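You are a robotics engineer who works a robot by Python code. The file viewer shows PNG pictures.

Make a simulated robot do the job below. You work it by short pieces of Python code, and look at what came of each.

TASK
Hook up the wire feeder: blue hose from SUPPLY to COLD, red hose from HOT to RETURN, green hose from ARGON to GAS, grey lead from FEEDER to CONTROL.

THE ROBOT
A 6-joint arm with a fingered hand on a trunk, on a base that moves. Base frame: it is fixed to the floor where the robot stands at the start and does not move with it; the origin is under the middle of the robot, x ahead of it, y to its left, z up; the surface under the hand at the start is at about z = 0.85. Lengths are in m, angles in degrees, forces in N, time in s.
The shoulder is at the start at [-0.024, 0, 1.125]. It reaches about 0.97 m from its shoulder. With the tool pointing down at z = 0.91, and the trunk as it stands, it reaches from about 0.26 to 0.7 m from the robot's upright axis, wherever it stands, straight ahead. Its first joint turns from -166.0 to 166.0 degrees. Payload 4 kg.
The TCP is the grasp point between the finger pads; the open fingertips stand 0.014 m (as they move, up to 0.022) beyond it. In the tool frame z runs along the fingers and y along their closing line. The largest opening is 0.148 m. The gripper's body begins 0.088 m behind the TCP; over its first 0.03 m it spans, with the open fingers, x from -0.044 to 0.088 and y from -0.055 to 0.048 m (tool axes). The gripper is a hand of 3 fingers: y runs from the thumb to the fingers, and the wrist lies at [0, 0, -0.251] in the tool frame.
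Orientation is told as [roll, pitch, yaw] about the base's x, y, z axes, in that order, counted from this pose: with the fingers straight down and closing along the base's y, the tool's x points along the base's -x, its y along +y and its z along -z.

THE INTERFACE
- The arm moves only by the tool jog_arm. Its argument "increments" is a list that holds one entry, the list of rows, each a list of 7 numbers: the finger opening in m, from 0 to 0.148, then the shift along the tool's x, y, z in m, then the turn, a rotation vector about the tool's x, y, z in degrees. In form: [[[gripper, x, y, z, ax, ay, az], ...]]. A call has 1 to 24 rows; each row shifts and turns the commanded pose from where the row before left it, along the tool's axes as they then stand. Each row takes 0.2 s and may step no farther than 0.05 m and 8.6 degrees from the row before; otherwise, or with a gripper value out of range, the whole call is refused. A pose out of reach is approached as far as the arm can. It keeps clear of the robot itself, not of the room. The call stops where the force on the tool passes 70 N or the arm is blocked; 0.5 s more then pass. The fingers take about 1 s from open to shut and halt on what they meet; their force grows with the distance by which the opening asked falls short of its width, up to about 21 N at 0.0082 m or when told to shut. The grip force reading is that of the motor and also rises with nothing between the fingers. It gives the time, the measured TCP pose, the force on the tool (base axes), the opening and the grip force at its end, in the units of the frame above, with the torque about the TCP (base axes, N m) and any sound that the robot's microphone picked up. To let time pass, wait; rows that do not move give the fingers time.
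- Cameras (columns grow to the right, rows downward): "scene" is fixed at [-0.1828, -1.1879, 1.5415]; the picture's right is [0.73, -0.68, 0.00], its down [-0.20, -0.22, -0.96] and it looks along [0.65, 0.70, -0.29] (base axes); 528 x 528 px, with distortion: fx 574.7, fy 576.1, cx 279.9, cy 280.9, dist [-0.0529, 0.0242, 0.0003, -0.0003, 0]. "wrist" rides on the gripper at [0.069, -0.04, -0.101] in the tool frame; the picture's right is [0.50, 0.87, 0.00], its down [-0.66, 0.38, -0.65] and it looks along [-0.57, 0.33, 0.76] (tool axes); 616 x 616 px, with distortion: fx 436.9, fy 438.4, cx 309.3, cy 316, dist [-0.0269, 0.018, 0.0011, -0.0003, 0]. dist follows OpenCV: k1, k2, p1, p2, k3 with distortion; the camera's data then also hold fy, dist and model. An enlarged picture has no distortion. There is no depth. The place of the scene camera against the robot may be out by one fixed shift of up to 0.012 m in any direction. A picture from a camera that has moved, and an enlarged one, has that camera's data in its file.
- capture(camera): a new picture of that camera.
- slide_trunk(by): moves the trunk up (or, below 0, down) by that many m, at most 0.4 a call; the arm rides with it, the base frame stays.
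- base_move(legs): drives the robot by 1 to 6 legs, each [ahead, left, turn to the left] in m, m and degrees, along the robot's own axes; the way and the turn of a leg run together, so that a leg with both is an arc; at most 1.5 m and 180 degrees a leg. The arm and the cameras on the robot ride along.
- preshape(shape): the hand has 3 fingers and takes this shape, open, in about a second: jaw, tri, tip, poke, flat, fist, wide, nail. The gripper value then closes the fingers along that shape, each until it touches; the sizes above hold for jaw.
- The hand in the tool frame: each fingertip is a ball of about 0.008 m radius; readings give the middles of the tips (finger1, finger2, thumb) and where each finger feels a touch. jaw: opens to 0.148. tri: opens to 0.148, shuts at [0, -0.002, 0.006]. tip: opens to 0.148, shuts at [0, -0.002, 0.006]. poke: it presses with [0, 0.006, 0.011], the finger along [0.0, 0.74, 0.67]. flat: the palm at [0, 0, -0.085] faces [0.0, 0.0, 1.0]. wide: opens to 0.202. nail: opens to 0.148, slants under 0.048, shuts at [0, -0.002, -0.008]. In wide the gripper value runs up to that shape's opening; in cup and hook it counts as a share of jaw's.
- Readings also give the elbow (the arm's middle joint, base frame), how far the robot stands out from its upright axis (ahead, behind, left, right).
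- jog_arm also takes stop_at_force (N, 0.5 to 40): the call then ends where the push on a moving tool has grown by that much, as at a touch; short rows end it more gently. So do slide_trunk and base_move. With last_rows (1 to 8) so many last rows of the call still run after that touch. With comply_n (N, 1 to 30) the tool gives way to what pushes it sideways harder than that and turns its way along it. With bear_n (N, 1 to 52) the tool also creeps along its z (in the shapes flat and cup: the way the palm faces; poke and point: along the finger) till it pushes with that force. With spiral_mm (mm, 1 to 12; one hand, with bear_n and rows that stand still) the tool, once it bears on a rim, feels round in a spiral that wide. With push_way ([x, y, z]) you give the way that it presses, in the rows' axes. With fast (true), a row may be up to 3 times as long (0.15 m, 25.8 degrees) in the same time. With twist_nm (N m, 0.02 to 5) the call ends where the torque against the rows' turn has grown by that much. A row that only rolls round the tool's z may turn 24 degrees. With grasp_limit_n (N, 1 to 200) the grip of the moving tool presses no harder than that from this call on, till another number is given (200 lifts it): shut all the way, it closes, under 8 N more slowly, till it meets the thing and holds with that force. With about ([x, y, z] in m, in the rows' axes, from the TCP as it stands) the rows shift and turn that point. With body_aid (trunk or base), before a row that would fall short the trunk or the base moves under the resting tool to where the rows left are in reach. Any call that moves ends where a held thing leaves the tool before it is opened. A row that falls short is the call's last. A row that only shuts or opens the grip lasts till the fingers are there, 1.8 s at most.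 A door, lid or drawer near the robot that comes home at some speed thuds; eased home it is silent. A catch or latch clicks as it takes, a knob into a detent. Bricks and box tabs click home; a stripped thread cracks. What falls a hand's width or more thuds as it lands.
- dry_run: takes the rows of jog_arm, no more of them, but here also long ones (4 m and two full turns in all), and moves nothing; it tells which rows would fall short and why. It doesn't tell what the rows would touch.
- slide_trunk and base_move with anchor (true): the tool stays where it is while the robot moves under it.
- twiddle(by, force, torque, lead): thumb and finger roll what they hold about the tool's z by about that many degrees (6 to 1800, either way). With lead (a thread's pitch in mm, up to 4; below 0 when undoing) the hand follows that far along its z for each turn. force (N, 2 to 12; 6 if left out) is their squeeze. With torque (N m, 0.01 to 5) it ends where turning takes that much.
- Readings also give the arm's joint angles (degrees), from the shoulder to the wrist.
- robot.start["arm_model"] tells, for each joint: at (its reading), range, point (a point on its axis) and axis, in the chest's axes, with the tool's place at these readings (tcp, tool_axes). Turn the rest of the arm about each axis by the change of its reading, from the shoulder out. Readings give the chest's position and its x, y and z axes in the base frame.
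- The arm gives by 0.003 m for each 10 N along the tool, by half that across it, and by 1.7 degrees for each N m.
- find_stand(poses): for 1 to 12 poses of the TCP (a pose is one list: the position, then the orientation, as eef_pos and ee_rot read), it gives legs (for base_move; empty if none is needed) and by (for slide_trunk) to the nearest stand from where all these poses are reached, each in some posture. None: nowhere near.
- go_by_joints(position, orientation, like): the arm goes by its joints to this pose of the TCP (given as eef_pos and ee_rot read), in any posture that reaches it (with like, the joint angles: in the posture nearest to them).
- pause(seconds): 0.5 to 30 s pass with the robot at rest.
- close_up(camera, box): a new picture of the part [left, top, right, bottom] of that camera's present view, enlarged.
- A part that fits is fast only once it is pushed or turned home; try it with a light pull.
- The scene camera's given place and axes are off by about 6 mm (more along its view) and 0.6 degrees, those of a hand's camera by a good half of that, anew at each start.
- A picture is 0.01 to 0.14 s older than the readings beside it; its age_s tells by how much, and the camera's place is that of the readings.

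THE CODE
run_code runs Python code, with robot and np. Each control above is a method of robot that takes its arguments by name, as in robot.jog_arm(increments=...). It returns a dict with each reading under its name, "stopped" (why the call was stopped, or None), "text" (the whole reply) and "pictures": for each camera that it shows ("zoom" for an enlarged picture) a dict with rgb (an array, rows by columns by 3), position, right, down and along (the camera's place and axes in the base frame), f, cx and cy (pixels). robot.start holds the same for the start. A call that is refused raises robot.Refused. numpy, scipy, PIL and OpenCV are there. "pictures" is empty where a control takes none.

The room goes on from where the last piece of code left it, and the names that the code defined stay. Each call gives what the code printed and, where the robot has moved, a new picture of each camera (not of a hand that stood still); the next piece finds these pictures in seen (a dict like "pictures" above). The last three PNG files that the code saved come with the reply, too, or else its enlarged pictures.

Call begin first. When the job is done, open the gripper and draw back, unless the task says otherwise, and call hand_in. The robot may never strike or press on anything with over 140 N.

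Request:
begin()

```text
The code runs in /workdir/runs/start0.
clock: 0.0
eef_pos: [0.3398, 0.0649, 1.2838]
ee_rot: [0.1, -0.1, -0.1]
ft_force: [-0.5, 0.0, -0.1]
wrist_torque: [-0.02, -0.01, -0.01]
finger_gap: 0.1481
gripper_force: 0.1
shape: jaw
fingertips: [[0.0713, 0.0415, 0.0059], [-0.071, 0.0414, 0.0053], [0.0006, -0.0819, 0.0055]]
joint angles: [-11.8, -9.7, 0.0, 92.9, -1.6, 89.3, -78.3]
elbow: [-0.0017, -0.0071, 1.5015]
trunk travel left (down, up): [-0.275, 0.042]
robot x, y, heading: [-0.0023, -0.0013, 0.1]
stands out: [0.422, 0.278, 0.343, 0.26]
chest position: [-0.0543, 0.0002, 1.1294]
chest axes: [[0.9912, 0.0, -0.1322], [0.0, 1.0, 0.0], [0.1322, 0.0, 0.9912]]
at 0 s; pictures: scene, wrist
```

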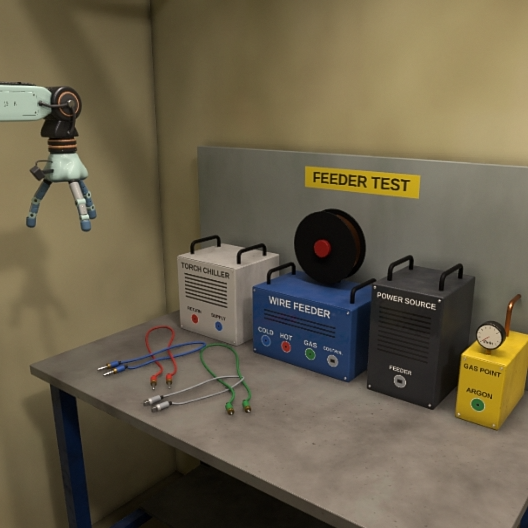

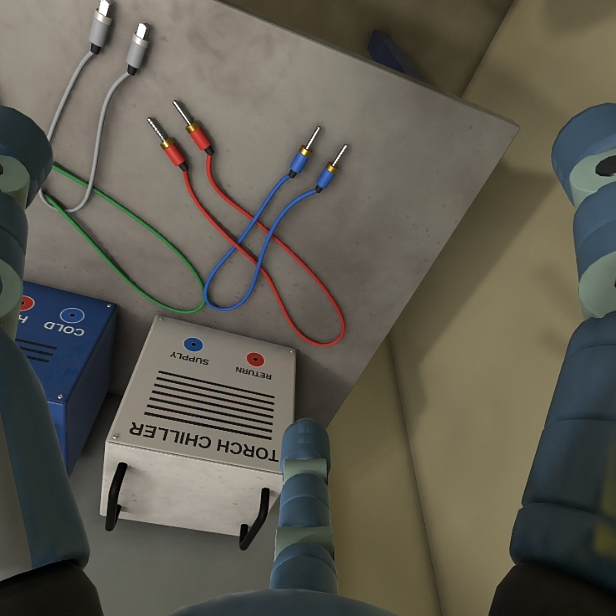

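```python
import json
s=robot.start
for k,v in s.items():
    if k=='pictures':
        for c,p in v.items():
            print(c,{kk:(vv if kk!='rgb' else vv.shape) for kk,vv in p.items()})
    else: print(k,':',v)
r=robot.close_up(camera='scene',box=[80,290,280,440])
r=robot.close_up(camera='scene',box=[170,230,370,400])
r=robot.close_up(camera='scene',box=[340,250,528,440])
```

```text
stopped : None
text : clock: 0.0
eef_pos: [0.3398, 0.0649, 1.2838]
ee_rot: [0.1, -0.1, -0.1]
ft_force: [-0.5, 0.0, -0.1]
wrist_torque: [-0.02, -0.01, -0.01]
finger_gap: 0.1481
gripper_force: 0.1
shape: jaw
fingertips: [[0.0713, 0.0415, 0.0059], [-0.071, 0.0414, 0.0053], [0.0006, -0.0819, 0.0055]]
joint angles: [-11.8, -9.7, 0.0, 92.9, -1.6, 89.3, -78.3]
elbow: [-0.0017, -0.0071, 1.5015]
trunk travel left (down, up): [-0.275, 0.042]
robot x, y, heading: [-0.0023, -0.0013, 0.1]
stands out: [0.422, 0.278, 0.343, 0.26]
chest position: [-0.0543, 0.0002, 1.1294]
chest axes: [[0.9912, 0.0, -0.1322], [0.0, 1.0, 0.0], [0.1322, 0.0, 0.9912]]
clock : 0.0
eef_pos : [0.3398, 0.0649, 1.2838]
ee_rot : [0.1, -0.1, -0.1]
ft_force : [-0.5, 0.0, -0.1]
wrist_torque : [-0.02, -0.01, -0.01]
finger_gap : 0.1481
gripper_force : 0.1
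shape : jaw
fingertips : [[0.0713, 0.0415, 0.0059], [-0.071, 0.0414, 0.0053], [0.0006, -0.0819, 0.0055]]
joint angles : [-11.8, -9.7, 0.0, 92.9, -1.6, 89.3, -78.3]
elbow : [-0.0017, -0.0071, 1.5015]
trunk travel left (down, up) : [-0.275, 0.042]
robot x, y, heading : [-0.0023, -0.0013, 0.1]
stands out : [0.422, 0.278, 0.343, 0.26]
chest position : [-0.0543, 0.0002, 1.1294]
chest axes : [[0.9912, 0.0, -0.1322], [0.0, 1.0, 0.0], [0.1322, 0.0, 0.9912]]
scene {'position': array([-0.1828, -1.1879,  1.5415]), 'right': array([ 0.7348, -0.6783,  0.    ]), 'down': array([-0.2   , -0.2166, -0.9556]), 'along': array([ 0.6481,  0.7022, -0.2948]), 'f': 574.7, 'cx': 279.9, 'cy': 280.9, 'fy': 576.1, 'dist': array([-0.0529,  0.0242,  0.0003, -0.0003,  0.    ]), 'model': 'radial', 'age_s': 0.052, 'rgb': (528, 528, 3)}
wrist {'position': array([0.2705, 0.0255, 1.3844]), 'right': array([-5.007e-01,  8.656e-01, -5.000e-04]), 'down': array([0.6547, 0.379 , 0.654 ]), 'along': array([ 0.5663,  0.3271, -0.7565]), 'f': 436.9, 'cx': 309.3, 'cy': 316.0, 'fy': 438.4, 'dist': array([-0.0269,  0.018 ,  0.0011, -0.0003,  0.    ]), 'model': 'radial', 'age_s': 0.046, 'rgb': (616, 616, 3)}
arm_model : {'at': [-11.79, -9.7, 0.0, 92.94, -1.55, 89.3, -78.29], 'range': [[-164.0, 164.0], [-84.0, 118.0], [0.0, 0.0], [2.0, 147.0], [-164.0, 164.0], [-115.0, 115.0], [-172.0, 172.0]], 'point': [[0.03, 0.0, -0.1675], [0.03, 0.0, 0.0], [0.0115, -0.0039, 0.1107], [0.0049, -0.0052, 0.3755], [0.108, 0.0163, 0.4262], [0.3365, 0.064, 0.4539], [0.3458, 0.064, 0.3845]], 'axis': [[0.0, 0.0, -1.0], [-0.2044, 0.9789, 0.0], [0.0, 0.0, 0.0], [-0.2044, 0.9789, 0.0], [0.9721, 0.203, 0.1178], [-0.2012, 0.9792, -0.0269], [0.1327, 0.0, -0.9912]], 'slides': [False, False, False, False, False, False, False], 'tcp': [0.3697, 0.064, 0.2055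], 'tool_axes': [[-0.9912, 0.0, -0.1327], [0.0, 1.0, 0.0], [0.1327, 0.0, -0.9912]]}
at 0 s; pictures: 002_zoom.png, 003_zoom.png, 004_zoom.png
```

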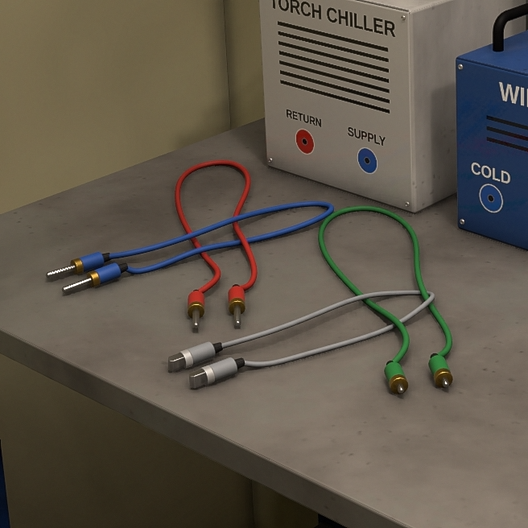

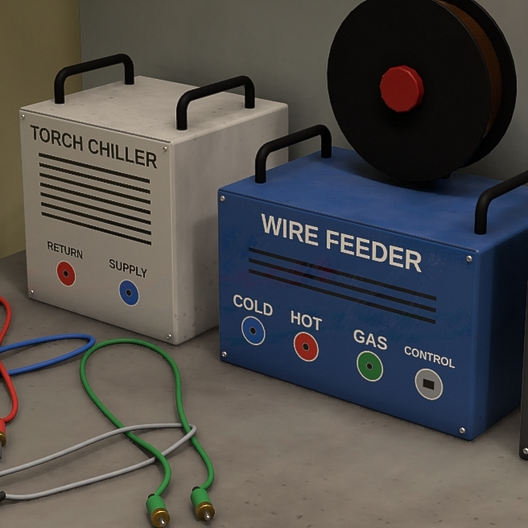

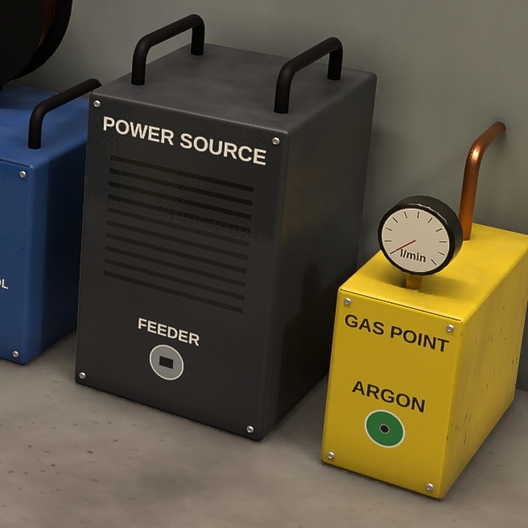

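```python
import cv2, numpy as np
from scipy.spatial.transform import Rotation as Rot
from PIL import Image
np.set_printoptions(precision=4,suppress=True,linewidth=150)
R0=np.diag([-1.,1,-1])
def Rof(rpy): return Rot.from_euler('xyz',rpy,degrees=True).as_matrix()@R0
def rpyof(R): return Rot.from_matrix(R@R0.T).as_euler('xyz',degrees=True)
def Kof(p): return np.array([[p['f'],0,p['cx']],[0,p.get('fy',p['f']),p['cy']],[0,0,1.]])
def Dof(p):
    d=p.get('dist',None)
    return np.zeros(5) if d is None else np.array(d,float)
def ray(p,uv):
    n=cv2.undistortPoints(np.array([[uv]],float),Kof(p),Dof(p))[0,0]
    d=n[0]*np.array(p['right'])+n[1]*np.array(p['down'])+np.array(p['along'])
    return np.array(p['position'],float),d/np.linalg.norm(d)
def proj(p,X):
    X=np.atleast_2d(X)-p['position']
    c=np.stack([X@p['right'],X@p['down'],X@p['along']],1)
    return cv2.projectPoints(c,np.zeros(3),np.zeros(3),Kof(p),Dof(p))[0][:,0].squeeze()
def onplane(p,uv,ax,val):
    o,d=ray(p,uv); return o+d*(val-o[ax])/d[ax]
def tri(obs):
    A=np.zeros((3,3));b=np.zeros(3);rs=[ray(p,uv) for p,uv in obs]
    for o,d in rs:
        M=np.eye(3)-np.outer(d,d);A+=M;b+=M@o
    X=np.linalg.solve(A,b)
    return X,np.array([np.linalg.norm(np.cross(X-o,d)) for o,d in rs])
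S0=robot.start['pictures']['scene'];W0=robot.start['pictures']['wrist']
for n,a,b in [('RETURN',(195,319),(255,359)),('SUPPLY',(219,326),(193,344)),('COLD',(265.7,340.5),(71,315)),('corner',(30,366),(519,125)),('blue tip1',(98,369.5),(346,145)),('blue tip2',(104,375),(319,126)),('red tip',(154,390),(175,101)),('red tip2',(170,389),(150,118)),('grey1',(144,404),(143,24))]:
    print(n,*tri([(S0,a),(W0,b)]))
for n,a in [('HOT',(286,346)),('GAS',(310,353.5)),('CTRL',(332.5,360.5)),('FEEDER',(399,380.5)),('ARGON',(477,404.5))]:
    print(n,onplane(S0,a,2,0.9))
for a in [(30,366),(330,527),(178,318),(237,346),(252,351),(349,381),(367,389),(433,408),(455,416),(497,430)]:
    print(a,onplane(S0,a,2,0.85))
```

```text
RETURN [0.7446 0.2012 0.9105] [0.0001 0.0001]
SUPPLY [0.764  0.1056 0.9097] [0.0006 0.0006]
COLD [ 0.797  -0.0679  0.9086] [0.0002 0.0002]
corner [0.2833 0.3198 0.8584] [0.0054 0.0054]
blue tip1 [0.4026 0.1543 0.87  ] [0.0037 0.0037]
blue tip2 [0.4006 0.1163 0.8686] [0.0035 0.0035]
red tip [ 0.4586 -0.0353  0.8643] [0.0033 0.0033]
red tip2 [ 0.4917 -0.0547  0.8625] [0.0024 0.0024]
grey1 [ 0.4031 -0.0857  0.8675] [0.0046 0.0046]
HOT [ 0.8257 -0.1202  0.9   ]
GAS [ 0.8388 -0.2004  0.9   ]
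CTRL [ 0.8505 -0.2714  0.9   ]
FEEDER [ 0.8844 -0.4588  0.9   ]
ARGON [ 0.916  -0.6496  0.9   ]
(30, 366) [0.2846 0.3424 0.85  ]
(330, 527) [ 0.4303 -0.6506  0.85  ]
(178, 318) [0.7963 0.381  0.85  ]
(237, 346) [0.7966 0.0623 0.85  ]
(252, 351) [0.8062 0.0041 0.85  ]
(349, 381) [ 0.8695 -0.3142  0.85  ]
(367, 389) [ 0.8694 -0.3745  0.85  ]
(433, 408) [ 0.9095 -0.5436  0.85  ]
(455, 416) [ 0.9151 -0.5997  0.85  ]
(497, 430) [ 0.9299 -0.697   0.85  ]
at 0 s; pictures: none, as the robot has not moved
```

```python
class St: pass
st=St(); st.r=robot.start; st.g=0.148
def upd(r):
    if 'eef_pos' in r: st.r=r
    return r
def pose(): return np.array(st.r['eef_pos'],float),Rof(st.r['ee_rot'])
def show(r,extra=()):
    keys=['eef_pos','ee_rot','ft_force','wrist_torque','finger_gap','gripper_force','stopped']+list(extra)
    print(' | '.join(f"{k}={r.get(k)}" for k in keys))
def mkrows(p0,R0_,p1,R1,g,step=0.04,astep=7.5,n=None):
    rv=Rot.from_matrix(R0_.T@R1).as_rotvec(degrees=True)
    if n is None: n=max(1,int(np.ceil(max(np.linalg.norm(p1-p0)/step,np.linalg.norm(rv)/astep)-1e-9)))
    rows=[];Rc=R0_.copy();dR=Rot.from_rotvec(rv/n,degrees=True).as_matrix()
    for i in range(n):
        rows.append([float(g)]+list(map(float,Rc.T@(p1-p0)/n))+list(map(float,rv/n)));Rc=Rc@dR
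    return rows
def jog(rows,**kw):
    r=None
    for i in range(0,len(rows),24):
        r=upd(robot.jog_arm(increments=[rows[i:i+24]],**kw))
        if r['stopped']: print('STOPPED',r['stopped']);break
    st.g=rows[-1][0]
    return r
def goto(p1=None,R1=None,g=None,step=0.04,astep=7.5,**kw):
    p0,Rc=pose()
    p1=p0 if p1 is None else np.array(p1,float); R1=Rc if R1 is None else R1
    return jog(mkrows(p0,Rc,p1,R1,st.g if g is None else g,step,astep),**kw)
def grip(g,n=2,**kw): return jog([[g,0,0,0,0,0,0]]*n,**kw)
for sh in ['jaw','tri','tip','nail']:
    upd(robot.preshape(shape=sh))
    for g in [0.06,0.04,0.025,0.015,0.0]:
        r=grip(g); print(sh,g,r['finger_gap'],r['fingertips'],r['gripper_force'])
r=upd(robot.preshape(shape='jaw'))
print(r['text'])
```

```text
jaw 0.06 0.0611 [[0.0321, 0.0189, 0.0058], [-0.0321, 0.0188, 0.0058], [-0.0003, -0.039, 0.006]] 0.2
jaw 0.04 0.0394 [[0.023, 0.0137, 0.0053], [-0.0226, 0.0139, 0.005], [0.0003, -0.0265, 0.0058]] 0.1
jaw 0.025 0.0241 [[0.0172, 0.0105, 0.0062], [-0.0172, 0.0096, 0.0057], [0.0004, -0.0204, 0.0059]] 0.1
jaw 0.015 0.0156 [[0.0132, 0.0071, 0.0066], [-0.0126, 0.0074, 0.0061], [-0.0002, -0.0156, 0.0065]] 0.0
jaw 0.0 0.0 [[0.0054, 0.0037, 0.0056], [-0.0044, 0.0033, 0.0064], [-0.0002, -0.0054, 0.0063]] 21.0
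tri 0.06 0.0595 [[0.0323, 0.0195, 0.0058], [-0.0321, 0.0186, 0.0063], [0.0002, -0.0379, 0.0053]] 0.1
tri 0.04 0.0377 [[0.0241, 0.0147, 0.0059], [-0.0241, 0.0141, 0.0062], [0.0, -0.0275, 0.0062]] 0.1
tri 0.025 0.0243 [[0.0147, 0.0078, 0.0055], [-0.0143, 0.0083, 0.0041], [0.0004, -0.0186, 0.0047]] 0.0
tri 0.015 0.0136 [[0.013, 0.0072, 0.0064], [-0.0137, 0.0071, 0.0057], [0.0001, -0.0145, 0.006]] 0.3
tri 0.0 0.0001 [[0.0052, 0.0029, 0.0064], [-0.0052, 0.0034, 0.0058], [-0.001, -0.0064, 0.0065]] 21.2
tip 0.06 0.0612 [[0.0331, 0.0193, 0.0059], [-0.0332, 0.0189, 0.0066], [-0.0002, -0.0374, 0.0047]] 0.1
tip 0.04 0.0387 [[0.0241, 0.0141, 0.0062], [-0.0235, 0.0141, 0.0064], [-0.0002, -0.0274, 0.0065]] 0.0
tip 0.025 0.0247 [[0.0171, 0.0095, 0.0059], [-0.017, 0.0104, 0.0059], [0.0003, -0.0204, 0.006]] 0.2
tip 0.015 0.0157 [[0.0122, 0.007, 0.0056], [-0.012, 0.0077, 0.005], [-0.0001, -0.0155, 0.0049]] 0.2
tip 0.0 0.0 [[0.0046, 0.0029, 0.0062], [-0.0054, 0.0029, 0.0064], [0.0001, -0.0059, 0.0063]] 21.0
nail 0.06 0.0597 [[0.033, 0.0191, -0.0008], [-0.0332, 0.0188, -0.0007], [0.0, -0.0383, -0.0011]] 0.1
nail 0.04 0.0396 [[0.024, 0.0124, -0.0079], [-0.0235, 0.0142, -0.0076], [-0.0004, -0.0285, -0.0076]] 0.0
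nail 0.025 0.0242 [[0.0167, 0.0106, -0.0091], [-0.0168, 0.0103, -0.009], [-0.0003, -0.0189, -0.0081]] 0.0
nail 0.015 0.0146 [[0.0135, 0.0076, -0.0081], [-0.0133, 0.0079, -0.008], [-0.0008, -0.0162, -0.0079]] 0.1
nail 0.0 0.0 [[0.0044, 0.0039, -0.0078], [-0.0065, 0.0032, -0.0077], [-0.0005, -0.0051, -0.0087]] 21.1
clock: 35.3
eef_pos: [0.3398, 0.0649, 1.2838]
ee_rot: [0.1, -0.1, -0.1]
ft_force: [0.6, 0.0, -0.8]
wrist_torque: [0.02, -0.01, 0.02]
finger_gap: 0.1384
gripper_force: 0.0
shape: jaw
fingertips: [[0.0639, 0.0374, 0.0095], [-0.067, 0.0377, 0.0075], [0.0002, -0.0775, 0.0078]]
joint angles: [-11.8, -9.7, 0.0, 92.9, -1.6, 89.3, -78.3]
elbow: [-0.0017, -0.0071, 1.5015]
trunk travel left (down, up): [-0.275, 0.042]
robot x, y, heading: [-0.0023, -0.0013, 0.1]
stands out: [0.419, 0.278, 0.343, 0.26]
chest position: [-0.0543, 0.0002, 1.1294]
chest axes: [[0.9912, 0.0, -0.1322], [0.0, 1.0, 0.0], [0.1322, 0.0, 0.9912]]
at 36 s; pictures: scene, wrist
```

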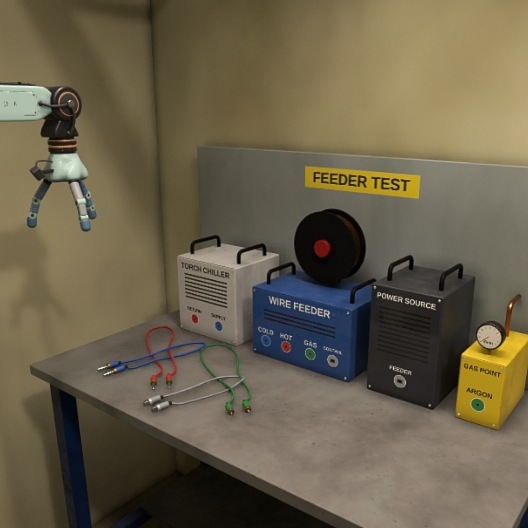

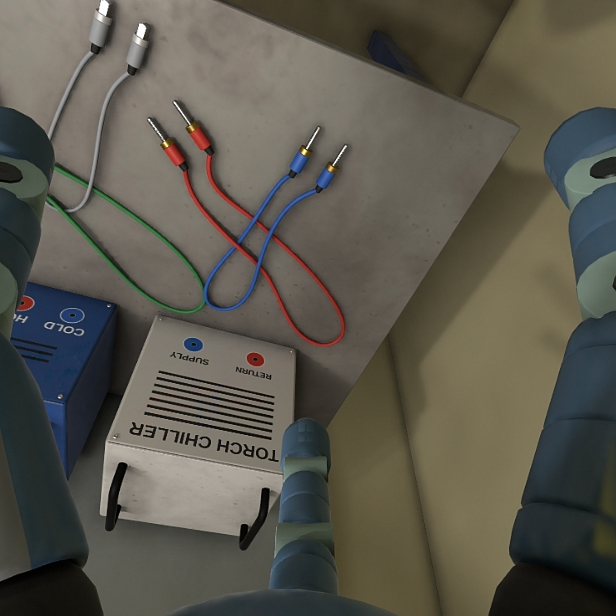

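```python
def zoom(cam,box):
    return robot.close_up(camera=cam,box=[float(b) for b in box])['pictures']['zoom']
def cap(cam): return robot.capture(camera=cam)['pictures'][cam]
Z1=zoom('wrist',[265,105,375,215])
Z2=zoom('wrist',[125,85,235,195])
Z3=zoom('wrist',[65,0,175,110])
print({k:v for k,v in Z1.items() if k!='rgb'})
```

```text
{'position': array([0.2705, 0.0255, 1.3844]), 'right': array([-0.5007,  0.8656, -0.0005]), 'down': array([0.6547, 0.379 , 0.654 ]), 'along': array([ 0.5663,  0.3271, -0.7565]), 'f': 2424.8, 'cx': 247.8, 'cy': 1175.8, 'age_s': 0.044}
at 36 s; pictures: 031_zoom.png, 032_zoom.png, 033_zoom.png
```

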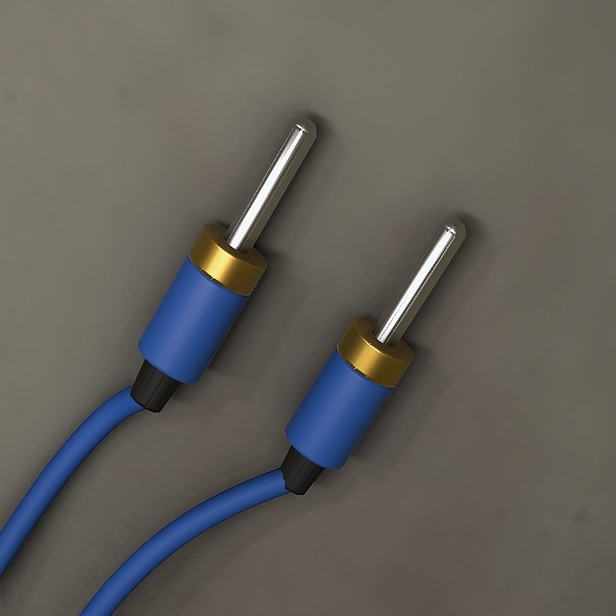

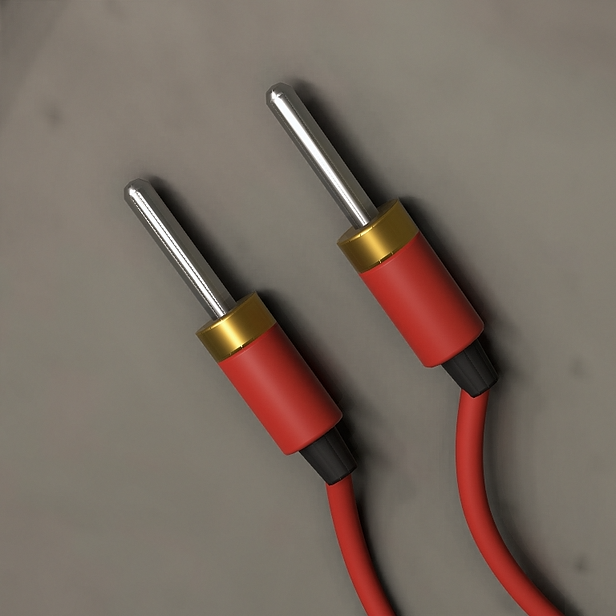

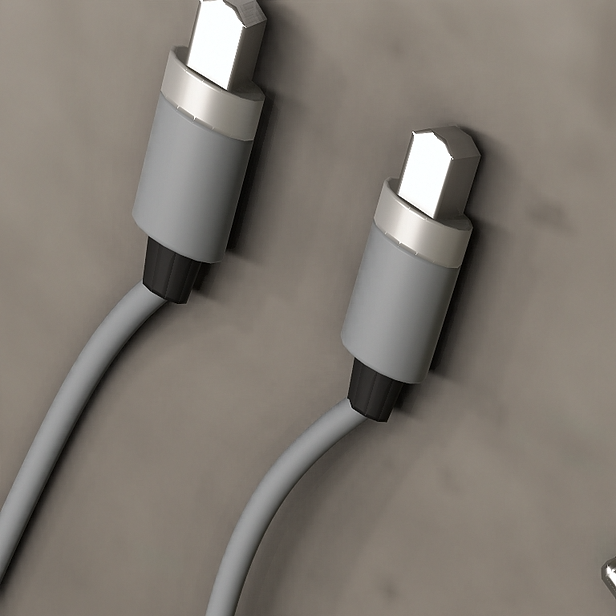

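```python
Z4=zoom('scene',[0,90,150,240])
Z5=zoom('wrist',[180,190,360,370])
Z6=zoom('scene',[320,320,420,420])
```

```text
at 36 s; pictures: 034_zoom.png, 035_zoom.png, 036_zoom.png
```

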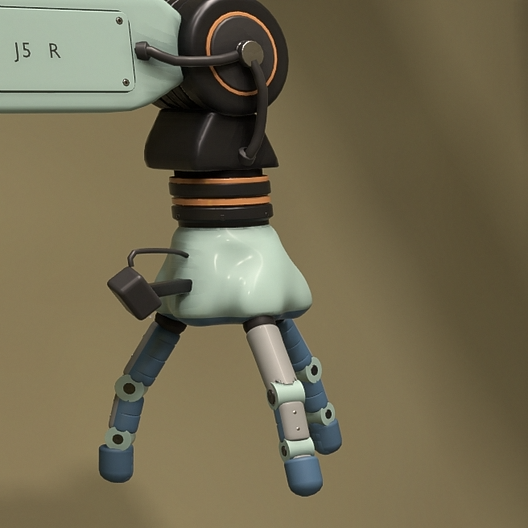

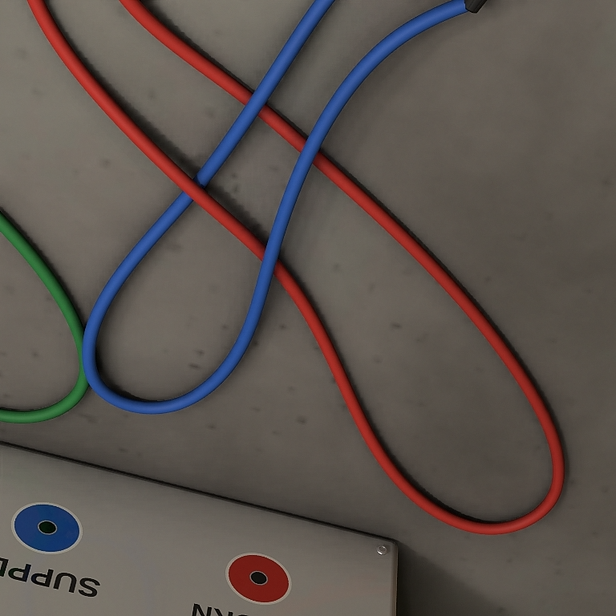

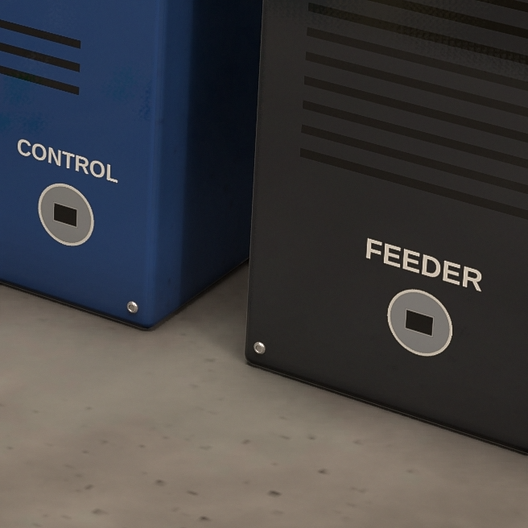

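```python
def meas(Z,tip,front,back,relief,w1,w2,z=0.858):
    P=[onplane(Z,a,2,z) for a in (tip,front,back,relief,w1,w2)]
    d=P[0]-P[2];print('tip',P[0],'front',P[1],'back',P[2],'pin',np.linalg.norm(P[0]-P[1]).round(4),'body',np.linalg.norm(P[1]-P[2]).round(4),'relief',np.linalg.norm(P[3]-P[2]).round(4),'w',np.linalg.norm(P[4]-P[5]).round(4),'yaw',np.degrees(np.arctan2(d[1],d[0])).round(1))
meas(Z1,(308,116),(237,248),(168,361),(146,404),(170,293),(230,325))
meas(Z1,(459,219),(383,341),(314,448),(294,487),(315,380),(372,412))
meas(Z2,(274,85),(367,222),(455,346),(485,390),(385,309),(448,270))
meas(Z2,(130,181),(225,311),(315,435),(342,478),(244,400),(303,360))
meas(Z3,(450,130),(427,208),(383,360),(368,412),(355,290),(447,313))
for nm,p in [('RETURN',[0.72,0.195,0.91]),('COLD',[0.775,-0.072,0.91]),('ARGON',[0.89,-0.65,0.91])]:
    for pit in [0,-20,-35]:
        r=robot.find_stand(poses=[p+[0,pit,11]]); print(nm,pit,r['text'])
```

```text
tip [0.4057 0.1179 0.858 ] front [0.4368 0.1187 0.858 ] back [0.4661 0.1178 0.858 ] pin 0.0311 body 0.0293 relief 0.0112 w 0.0149 yaw 180.0
tip [0.4077 0.1567 0.858 ] front [0.4383 0.1568 0.858 ] back [0.4672 0.1564 0.858 ] pin 0.0307 body 0.0289 relief 0.0104 w 0.015 yaw 179.7
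tip [ 0.4638 -0.0385  0.858 ] front [ 0.4797 -0.0131  0.858 ] back [0.4947 0.0122 0.858 ] pin 0.03 body 0.0294 relief 0.0108 w 0.0168 yaw -121.3
tip [ 0.4965 -0.0584  0.858 ] front [ 0.5123 -0.0331  0.858 ] back [ 0.5286 -0.0075  0.858 ] pin 0.0298 body 0.0303 relief 0.0106 w 0.017 yaw -122.2
tip [ 0.4082 -0.0872  0.858 ] front [ 0.4223 -0.0874  0.858 ] back [ 0.4512 -0.0878  0.858 ] pin 0.0141 body 0.0289 relief 0.0104 w 0.0169 yaw 179.2
RETURN 0 legs: [[0.225, 0.0, 0.0]]
by: 0.0
RETURN -20 legs: [[0.15, 0.0, 0.0]]
by: 0.0
RETURN -35 legs: [[0.075, 0.0, 0.0]]
by: 0.0
COLD 0 legs: [[0.225, 0.0, 0.0]]
by: 0.0
COLD -20 legs: [[0.15, 0.0, 0.0]]
by: 0.0
COLD -35 legs: [[0.075, -0.075, 0.0]]
by: 0.0
ARGON 0 legs: [[0.375, -0.525, 0.0]]
by: -0.1
ARGON -20 legs: [[0.3, -0.45, 0.0]]
by: 0.0
ARGON -35 legs: [[0.3, -0.375, 0.0]]
by: 0.0
at 36 s; pictures: scene, wrist
```

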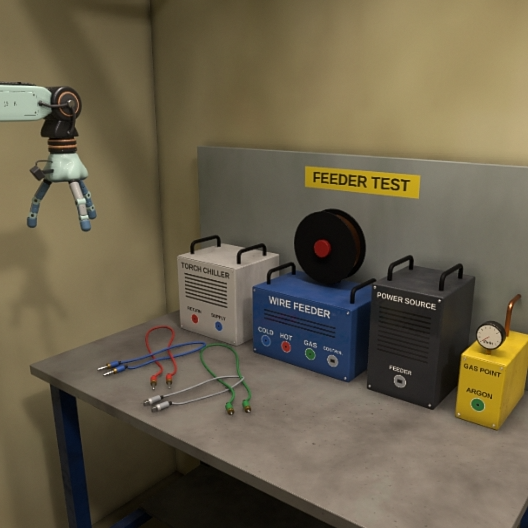

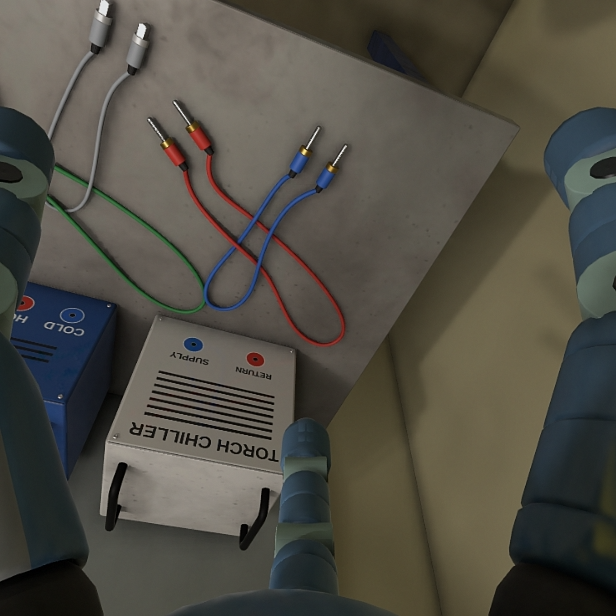

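```python
def save(name,img): Image.fromarray(np.asarray(img).astype(np.uint8)).save(name)
r=grip(0.021,3); print(r['fingertips'])
A=zoom('scene',[15,140,115,240]); Aw=cap('wrist')
upd(robot.preshape(shape='nail')); r=grip(0.021,3); print(r['fingertips'])
B=zoom('scene',[15,140,115,240]); Bw=cap('wrist')
save('a.png',np.hstack([A['rgb'],B['rgb']])); save('b.png',np.hstack([Aw['rgb'],Bw['rgb']]))
p,R=pose()
for q in [[0,0,0],[0,-0.0185,0.006],[0.016,0.009,0.006],[-0.016,0.009,0.006],[0,0,-0.088],[0,0,0.014]]: print(q,proj(A,p+R@np.array(q)))
print(A['f'])
upd(robot.preshape(shape='jaw')); st.g=0.148
```

```text
[[0.0158, 0.0091, 0.006], [-0.0161, 0.0088, 0.0061], [0.0009, -0.0182, 0.0063]]
[[0.0154, 0.0093, -0.0087], [-0.0144, 0.0094, -0.0092], [0.0002, -0.0188, -0.0083]]
[0, 0, 0] [315.956  439.7988]
[0, -0.0185, 0.006] [335.5099 459.7253]
[0.016, 0.009, 0.006] [273.2424 455.2598]
[-0.016, 0.009, 0.006] [343.6999 445.1769]
[0, 0, -0.088] [294.0036 237.8484]
[0, 0, 0.014] [319.3669 471.1774]
2955.9
at 43 s; pictures: scene, wrist, a.png, b.png
```

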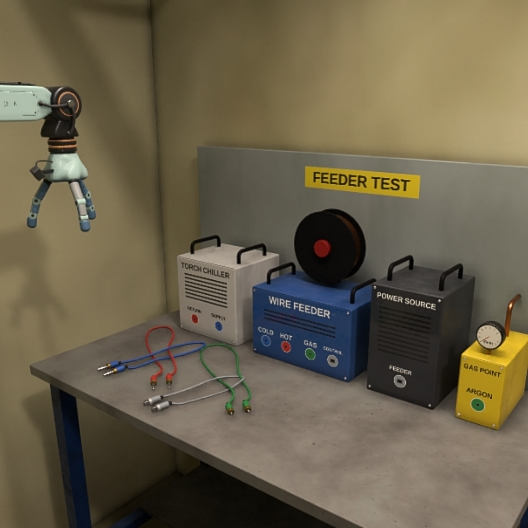

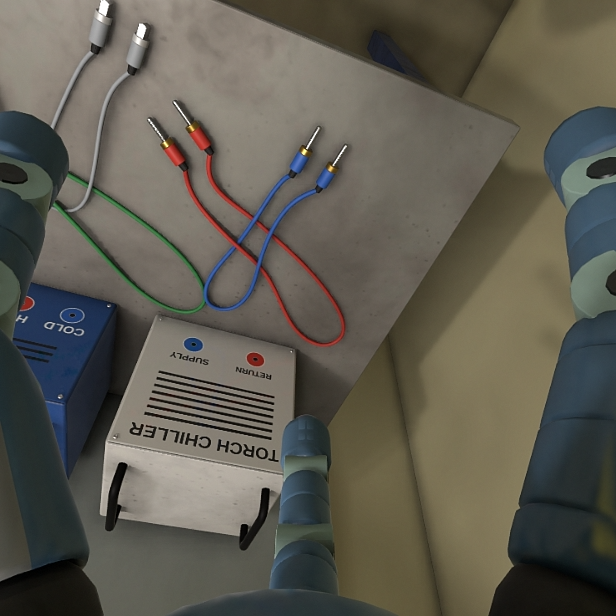

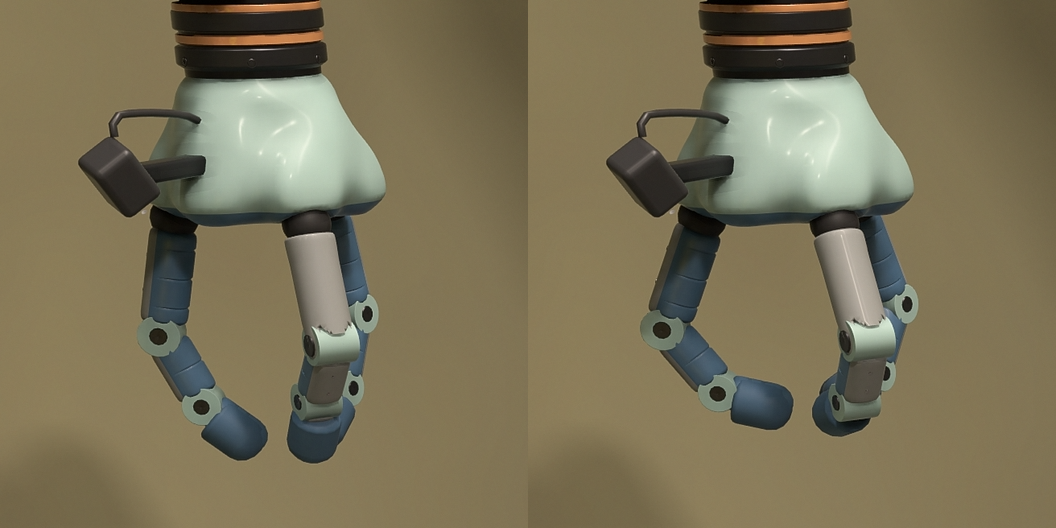

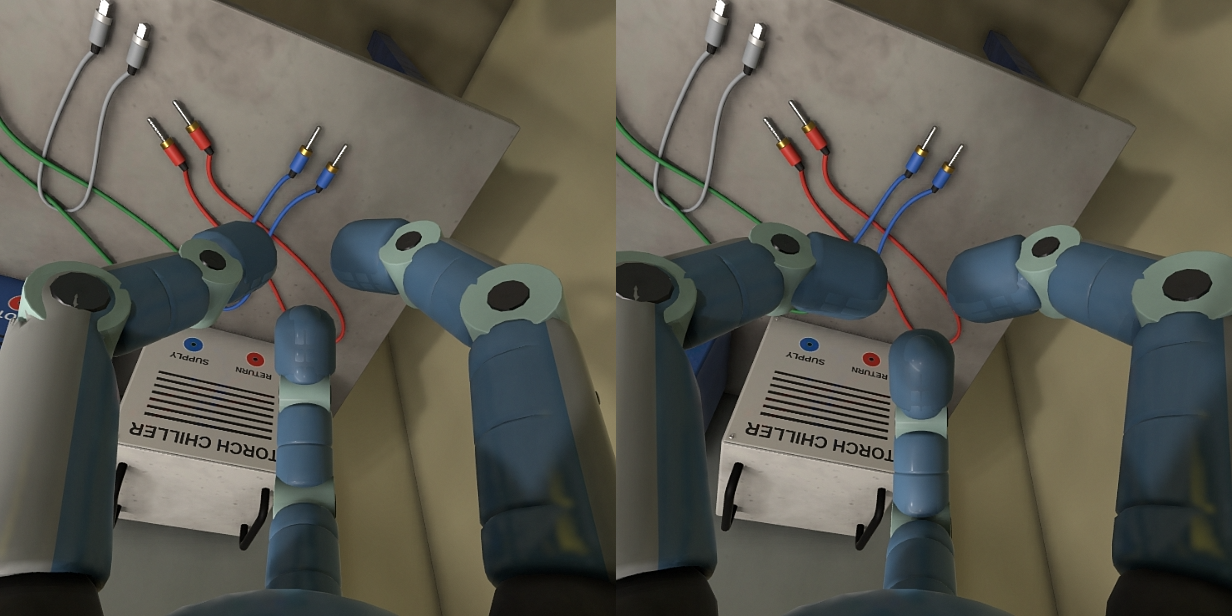

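```python
from scipy.optimize import least_squares
AM=robot.start['arm_model']
JI=[0,1,3,4,5,6]
q_at=np.array(AM['at']);PT=np.array(AM['point']);AX=np.array(AM['axis']);RG=np.array(AM['range'])
def fkc(q,pts=False):
    R=np.eye(3);t=np.zeros(3);P=[]
    for i in JI:
        P.append(R@PT[i]+t)
        a=AX[i]/np.linalg.norm(AX[i]);Ri=Rot.from_rotvec(a*np.radians(q[i]-q_at[i])).as_matrix()
        t=t+R@(PT[i]-Ri@PT[i]);R=R@Ri
    p=R@np.array(AM['tcp'])+t;Rt=R@np.array(AM['tool_axes']).T
    return (p,Rt,P) if pts else (p,Rt)
def chest(r=None):
    r=r or st.r
    return np.array(r['chest position']),np.array(r['chest axes']).T
def fk(q,ch=None):
    c,C=ch or chest();p,R,P=fkc(q,True);return c+C@p,C@R,[c+C@x for x in P]
print(fk(st.r['joint angles'])[:2],pose())
def ik(p,R,q0,ch=None,bound=True):
    ch=ch or chest()
    def f(x):
        q=np.zeros(7);q[JI]=x;pp,RR,_=fk(q,ch)
        return np.r_[(pp-p)*1000,Rot.from_matrix(R.T@RR).as_rotvec(degrees=True)*3]
    x0=np.array(q0,float)[JI]
    if bound: s=least_squares(f,np.clip(x0,RG[JI,0]+.1,RG[JI,1]-.1),bounds=(RG[JI,0],RG[JI,1]))
    else: s=least_squares(f,x0)
    q=np.zeros(7);q[JI]=s.x;return q.round(1),round(float(np.linalg.norm(s.fun)),1)
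TOP={'thumb':-90.,'f1':30.,'f2':150.}
def udir(top): a=np.radians(TOP[top]);return np.array([np.cos(a),np.sin(a),0])
def Rlean(yaw,th,top='f1',roll=0):
    # plug points along yaw; the hand leans back by th from upright; finger 'top' is the upper/front one
    a=np.array([np.cos(np.radians(yaw)),np.sin(np.radians(yaw)),0]);up=np.array([0,0,1.]);t=np.radians(th)
    z=a*np.sin(t)-up*np.cos(t);u=a*np.cos(t)+up*np.sin(t)
    Wm=np.stack([u,np.cross(z,u),z],1);ut=udir(top);ez=np.array([0,0,1.])
    Tm=np.stack([ut,np.cross(ez,ut),ez],1)
    return Rot.from_rotvec(a*np.radians(roll)).as_matrix()@Wm@Tm.T
c,C=chest()
for dx in [0,0.1,0.15,0.2]:
  ch=(c+[dx,0,0],C)
  for nm,p,yaw,th in [('blueB',[0.46,0.157,0.865],180,45),('red2',[0.525,-0.012,0.865],-122,45),('supply',[0.72,0.097,0.91],11,50),('supply',[0.72,0.097,0.91],11,75)]:
    print(dx,nm,th,ik(np.array(p),Rlean(yaw,th),[0,20,0,80,0,60,0],ch,False))
```

```text
(array([0.3395, 0.0641, 1.2845]), array([[-1.    , -0.0003,  0.0014],
       [-0.0003,  1.    , -0.0007],
       [-0.0014, -0.0007, -1.    ]])) (array([0.3398, 0.0649, 1.2838]), array([[-1.    ,  0.0017,  0.0017],
       [ 0.0017,  1.    ,  0.0017],
       [-0.0017,  0.0017, -1.    ]]))
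0 blueB 45 (array([ -13.2,   65.7,    0. ,   49.8,    8.1,  101.1, -107.8]), 0.0)
0 red2 45 (array([-12. ,  61.3,   0. ,  59.4, -31.9,  87.6, 206.3]), 0.0)
0 supply 50 (array([ -6.1,  44.9,   0. ,  90.3, -14.5, -13.1,  70.3]), 0.0)
0 supply 75 (array([ -5.5,  52.4,   0. ,  97.8,  -6.5, -52.7,  61.8]), 0.0)
0.1 blueB 45 (array([ -15.4,   51.1,    0. ,   83.2,    9.4,   82.2, -108.9]), 0.0)
0.1 red2 45 (array([-14.1,  48.6,   0. ,  89.1, -32.3,  74.1, 216.8]), 0.0)
0.1 supply 50 (array([ -7.5,  35.9,   0. , 112.6,  -4.9, -26. ,  61.3]), 0.0)
0.1 supply 75 (array([ -6.8,  46.9,   0. , 118. ,  -4.2, -67.3,  59.6]), 0.0)
0.15 blueB 45 (array([ -16.8,   46.2,    0. ,   95.3,   10.5,   75. , -109.2]), 0.0)
0.15 red2 45 (array([-15.4,  44.1,   0. , 100.5, -32.8,  68.6, 221.5]), 0.0)
0.15 supply 50 (array([ -8.3,  32.3,   0. , 122.4,  -2.6, -32.2,  59.6]), 0.0)
0.15 supply 75 (array([ -7.7,  45.5,   0. , 126.9,  -3.1, -74.8,  59. ]), 0.0)
0.2 blueB 45 (array([ -18.5,   42.2,    0. ,  106. ,   12. ,   68.3, -109.6]), 0.0)
0.2 red2 45 (array([-17. ,  40.4,   0. , 110.8, -33.3,  63.6, 226.2]), 0.0)
0.2 supply 50 (array([ -9.5,  29.4,   0. , 131.6,  -0.7, -38.5,  58.6]), 0.0)
0.2 supply 75 (array([ -8.9,  45.2,   0. , 135.2,  -1.8, -82.8,  58.5]), 0.0)
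at 43 s; pictures: none, as the robot has not moved
```

```python
views=[]
def snap(tag=''):
    w=cap('wrist');p,R=pose();w=dict(w);w['tp']=p;w['tR']=R;w['tag']=tag;views.append(w);return w
snap('start')
ims=[]
for yaw in [-60,-130,-205]:
    r=goto([0.36,0.0,1.26],Rof([0,0,yaw]));show(r,['joint angles']);ims.append(snap(f'yaw{yaw}')['rgb'])
save('a.png',np.hstack(ims[:2]))
```

```text
eef_pos=[0.3592, -0.0009, 1.2594] | ee_rot=[-0.1, 0.2, -60.1] | ft_force=[0.0, -0.6, 0.3] | wrist_torque=[0.02, 0.0, -0.02] | finger_gap=0.1475 | gripper_force=0.0 | stopped=None | joint angles=[0.4, -7.7, 0.0, 94.7, 0.2, 85.7, -30.3]
eef_pos=[0.3604, -0.0, 1.2618] | ee_rot=[0.2, 0.0, -129.9] | ft_force=[0.1, 0.2, -0.1] | wrist_torque=[0.02, -0.01, -0.01] | finger_gap=0.1475 | gripper_force=0.1 | stopped=None | joint angles=[-0.1, -7.7, 0.0, 94.4, -0.1, 85.6, 39.9]
eef_pos=[0.36, 0.0017, 1.2592] | ee_rot=[0.0, -0.2, 154.9] | ft_force=[-0.7, -0.5, -0.7] | wrist_torque=[0.01, 0.0, -0.04] | finger_gap=0.1475 | gripper_force=0.0 | stopped=None | joint angles=[-0.1, -7.6, 0.0, 94.7, 0.1, 85.5, 115.1]
at 50 s; pictures: scene, wrist, a.png
```

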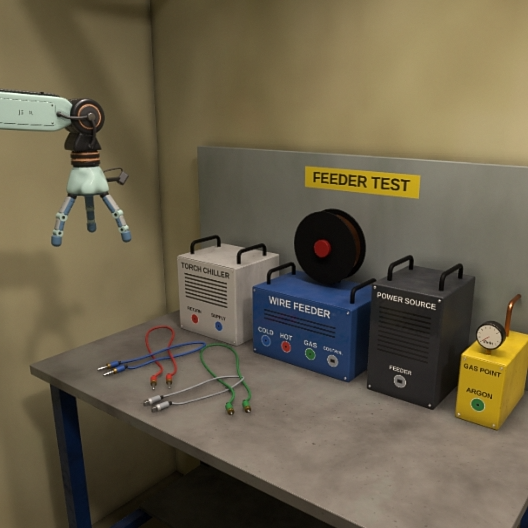

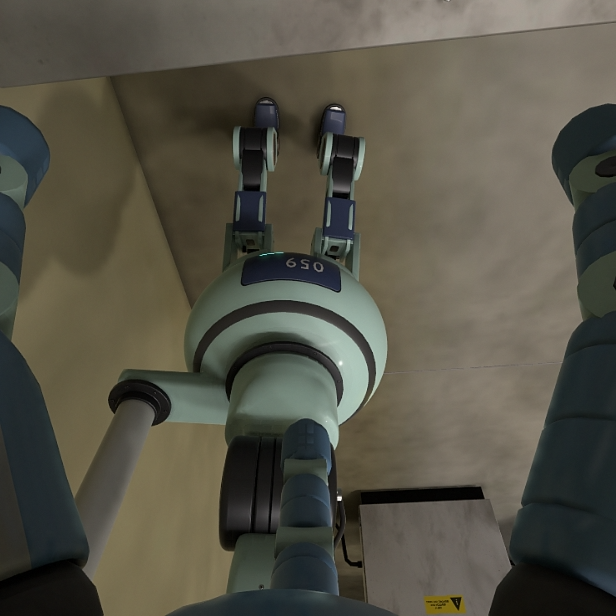

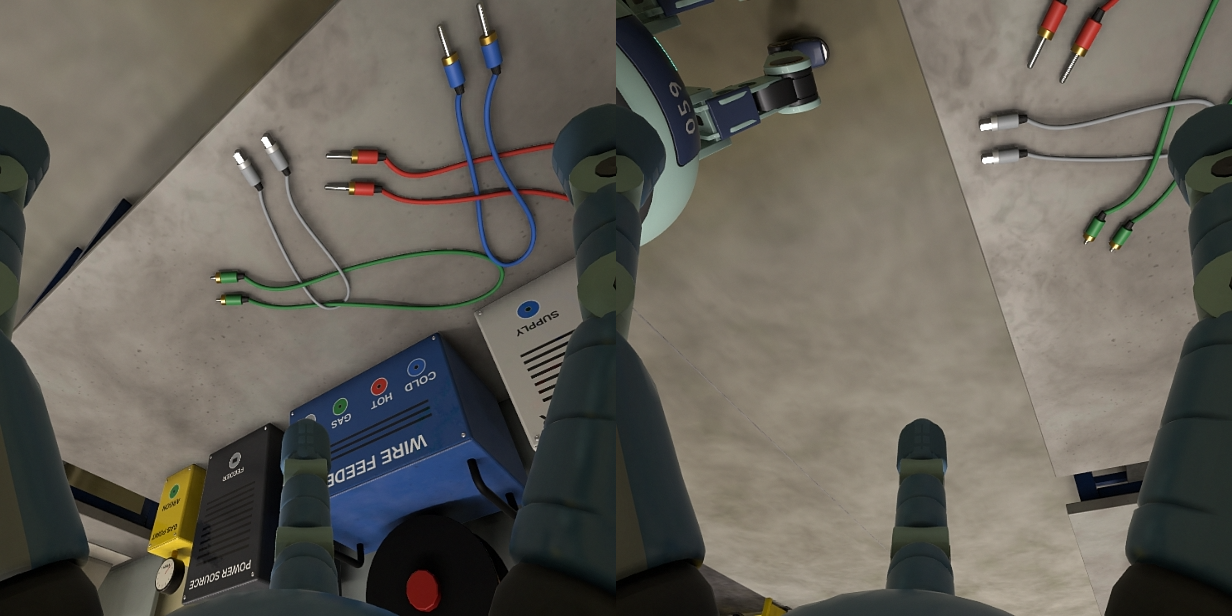

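```python
w=views[-1]
for a in [(290,252),(185,340),(387,345),(265,98),(333,104)]:
    print(a,[onplane(w,a,2,z) for z in (0.85,0.7,0.3,0.0)])
print('edge',[onplane(w,a,2,0.85) for a in [(0,85),(300,57),(615,22)]])
w=views[-2];print('edge',[onplane(w,a,2,0.85) for a in [(284,0),(440,474)]])
r=goto([0.40,-0.10,1.2],Rof([0,0,-130]));r=goto([0.42,-0.2,1.15],Rof([0,0,-30]));show(r,['joint angles'])
w=snap('g')
print(proj(w,[[0.44,-0.1,0.858],[0.51,-0.29,0.858],[0.6,-0.18,0.85]]))
```

```text
(290, 252) [array([0.1131, 0.0077, 0.85  ]), array([0.0163, 0.0074, 0.7   ]), array([-0.2418,  0.0065,  0.3   ]), array([-0.4353,  0.0059,  0.    ])]
(185, 340) [array([-0.0686,  0.168 ,  0.85  ]), array([-0.2191,  0.215 ,  0.7   ]), array([-0.6202,  0.3405,  0.3   ]), array([-0.9211,  0.4346,  0.    ])]
(387, 345) [array([-0.0515, -0.1607,  0.85  ]), array([-0.1969, -0.2107,  0.7   ]), array([-0.5846, -0.344 ,  0.3   ]), array([-0.8753, -0.444 ,  0.    ])]
(265, 98) [array([0.3063, 0.0457, 0.85  ]), array([0.2666, 0.0567, 0.7   ]), array([0.1607, 0.0858, 0.3   ]), array([0.0812, 0.1077, 0.    ])]
(333, 104) [array([ 0.3065, -0.0282,  0.85  ]), array([ 0.2669, -0.0391,  0.7   ]), array([ 0.1612, -0.0682,  0.3   ]), array([ 0.0819, -0.09  ,  0.    ])]
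edge [array([0.2959, 0.3273, 0.85  ]), array([0.3485, 0.0108, 0.85  ]), array([ 0.4055, -0.2944,  0.85  ])]
edge [array([0.345 , 0.0424, 0.85  ]), array([ 0.5108, -0.8678,  0.85  ])]
eef_pos=[0.4189, -0.1984, 1.1507] | ee_rot=[0.1, 0.0, -30.1] | ft_force=[1.1, 1.0, -0.9] | wrist_torque=[-0.04, 0.0, 0.0] | finger_gap=0.1475 | gripper_force=0.0 | stopped=None | joint angles=[26.2, 10.3, 0.0, 90.9, 3.6, 72.1, -87.0]
[[424.2036  98.2593]
 [209.337  179.3376]
 [324.5222 255.5093]]
at 56 s; pictures: scene, wrist
```

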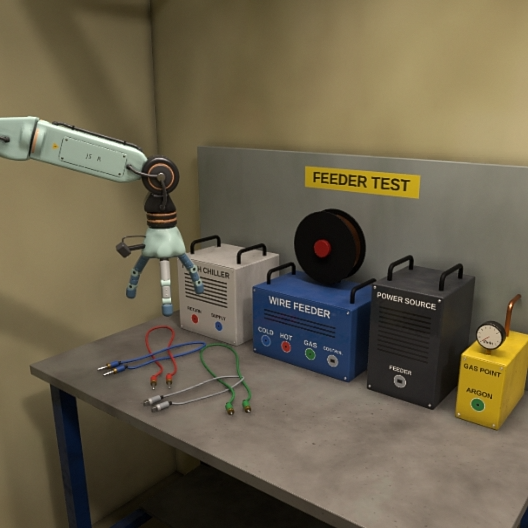

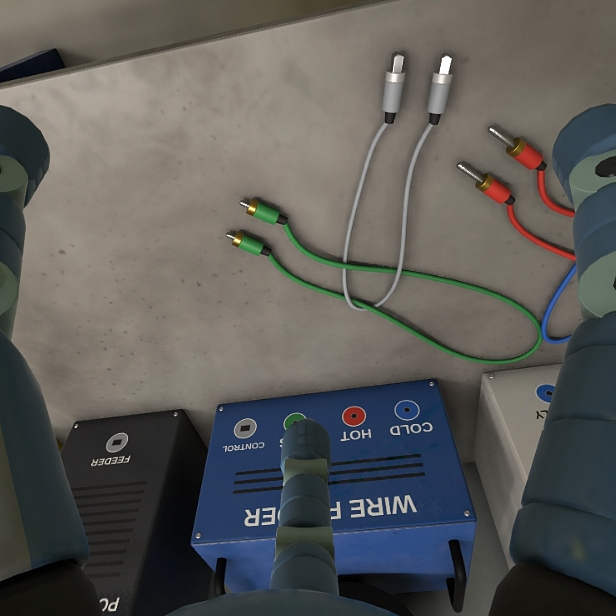

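```python
Zg=zoom('wrist',[205,175,310,280]);Zy=zoom('wrist',[365,35,470,140]);Zx=zoom('wrist',[320,225,430,335])
```

```text
at 56 s; pictures: 068_zoom.png, 069_zoom.png, 070_zoom.png
```

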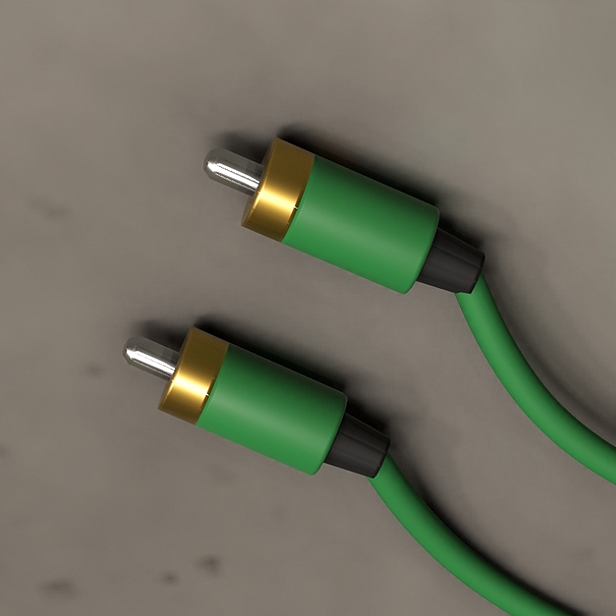

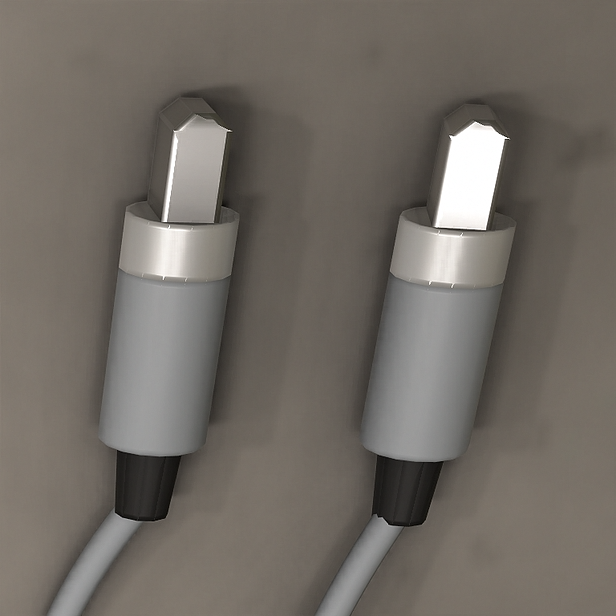

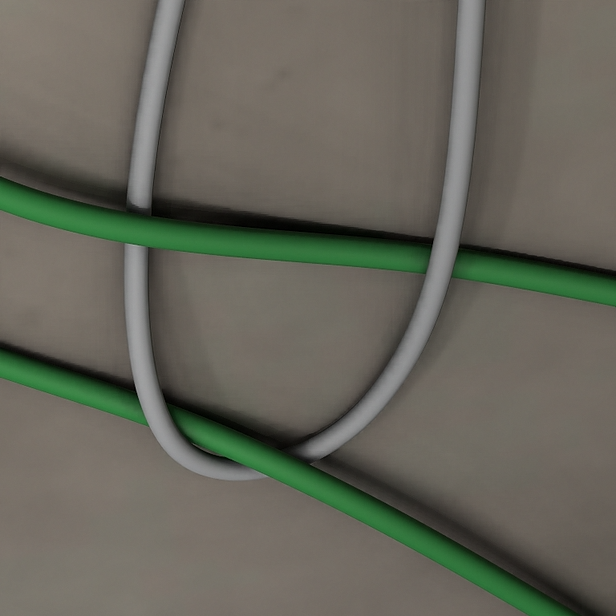

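```python
r=goto([0.36,-0.05,1.2],Rof([0,0,-60]))
r=upd(robot.base_move(legs=[[0.07,-0.01,0]]));print(r['text'])
views=[]
r=goto([0.55,0.0,1.08],Rlean(11,40));show(r,['joint angles'])
w=snap('a')
SOCK={'RETURN':[0.7446,0.2012,0.9105],'SUPPLY':[0.764,0.1056,0.9097],'COLD':[0.797,-0.0679,0.9086],'HOT':[0.807,-0.123,0.909],'GAS':[0.82,-0.2,0.909],'CONTROL':[0.835,-0.27,0.909],'FEEDER':[0.87,-0.46,0.909],'ARGON':[0.9,-0.65,0.909]}
SOCK={k:np.array(v) for k,v in SOCK.items()}
for k,v in SOCK.items(): print(k,proj(w,v))
```

```text
clock: 59.1
eef_pos: [0.4324, -0.0602, 1.1995]
ee_rot: [-0.2, -0.3, -60.1]
ft_force: [1.1, -0.7, 0.4]
wrist_torque: [0.01, 0.05, 0.02]
finger_gap: 0.1475
gripper_force: 0.0
shape: jaw
fingertips: [[0.0707, 0.0415, 0.0063], [-0.0708, 0.0403, 0.0063], [0.0012, -0.0811, 0.0063]]
joint angles: [8.1, -6.4, 0.0, 103.2, 0.8, 75.7, -38.1]
elbow: [0.0907, -0.0093, 1.4998]
trunk travel left (down, up): [-0.275, 0.042]
robot x, y, heading: [0.0723, -0.0111, -0.2]
stands out: [0.446, 0.277, 0.343, 0.26]
chest position: [0.0165, -0.0106, 1.1294]
chest axes: [[0.9911, 0.0, -0.133], [0.0, 1.0, 0.0], [0.133, 0.0, 0.9911]]
eef_pos=[0.5471, 0.0002, 1.0812] | ee_rot=[22.5, 33.6, -132.2] | ft_force=[-0.5, -0.4, 1.1] | wrist_torque=[0.0, 0.02, 0.02] | finger_gap=0.1475 | gripper_force=0.1 | stopped=None | joint angles=[3.4, -1.5, 0.0, 129.7, 60.8, 10.8, -11.2]
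RETURN [ 269.2005 -311.2727]
SUPPLY [353.2237 -75.9849]
COLD [441.0965 157.4978]
HOT [460.4797 208.5838]
GAS [482.0138 268.8631]
CONTROL [499.8489 312.9068]
FEEDER [533.5552 405.1199]
ARGON [555.1382 471.1307]
at 62 s; pictures: scene, wrist
```

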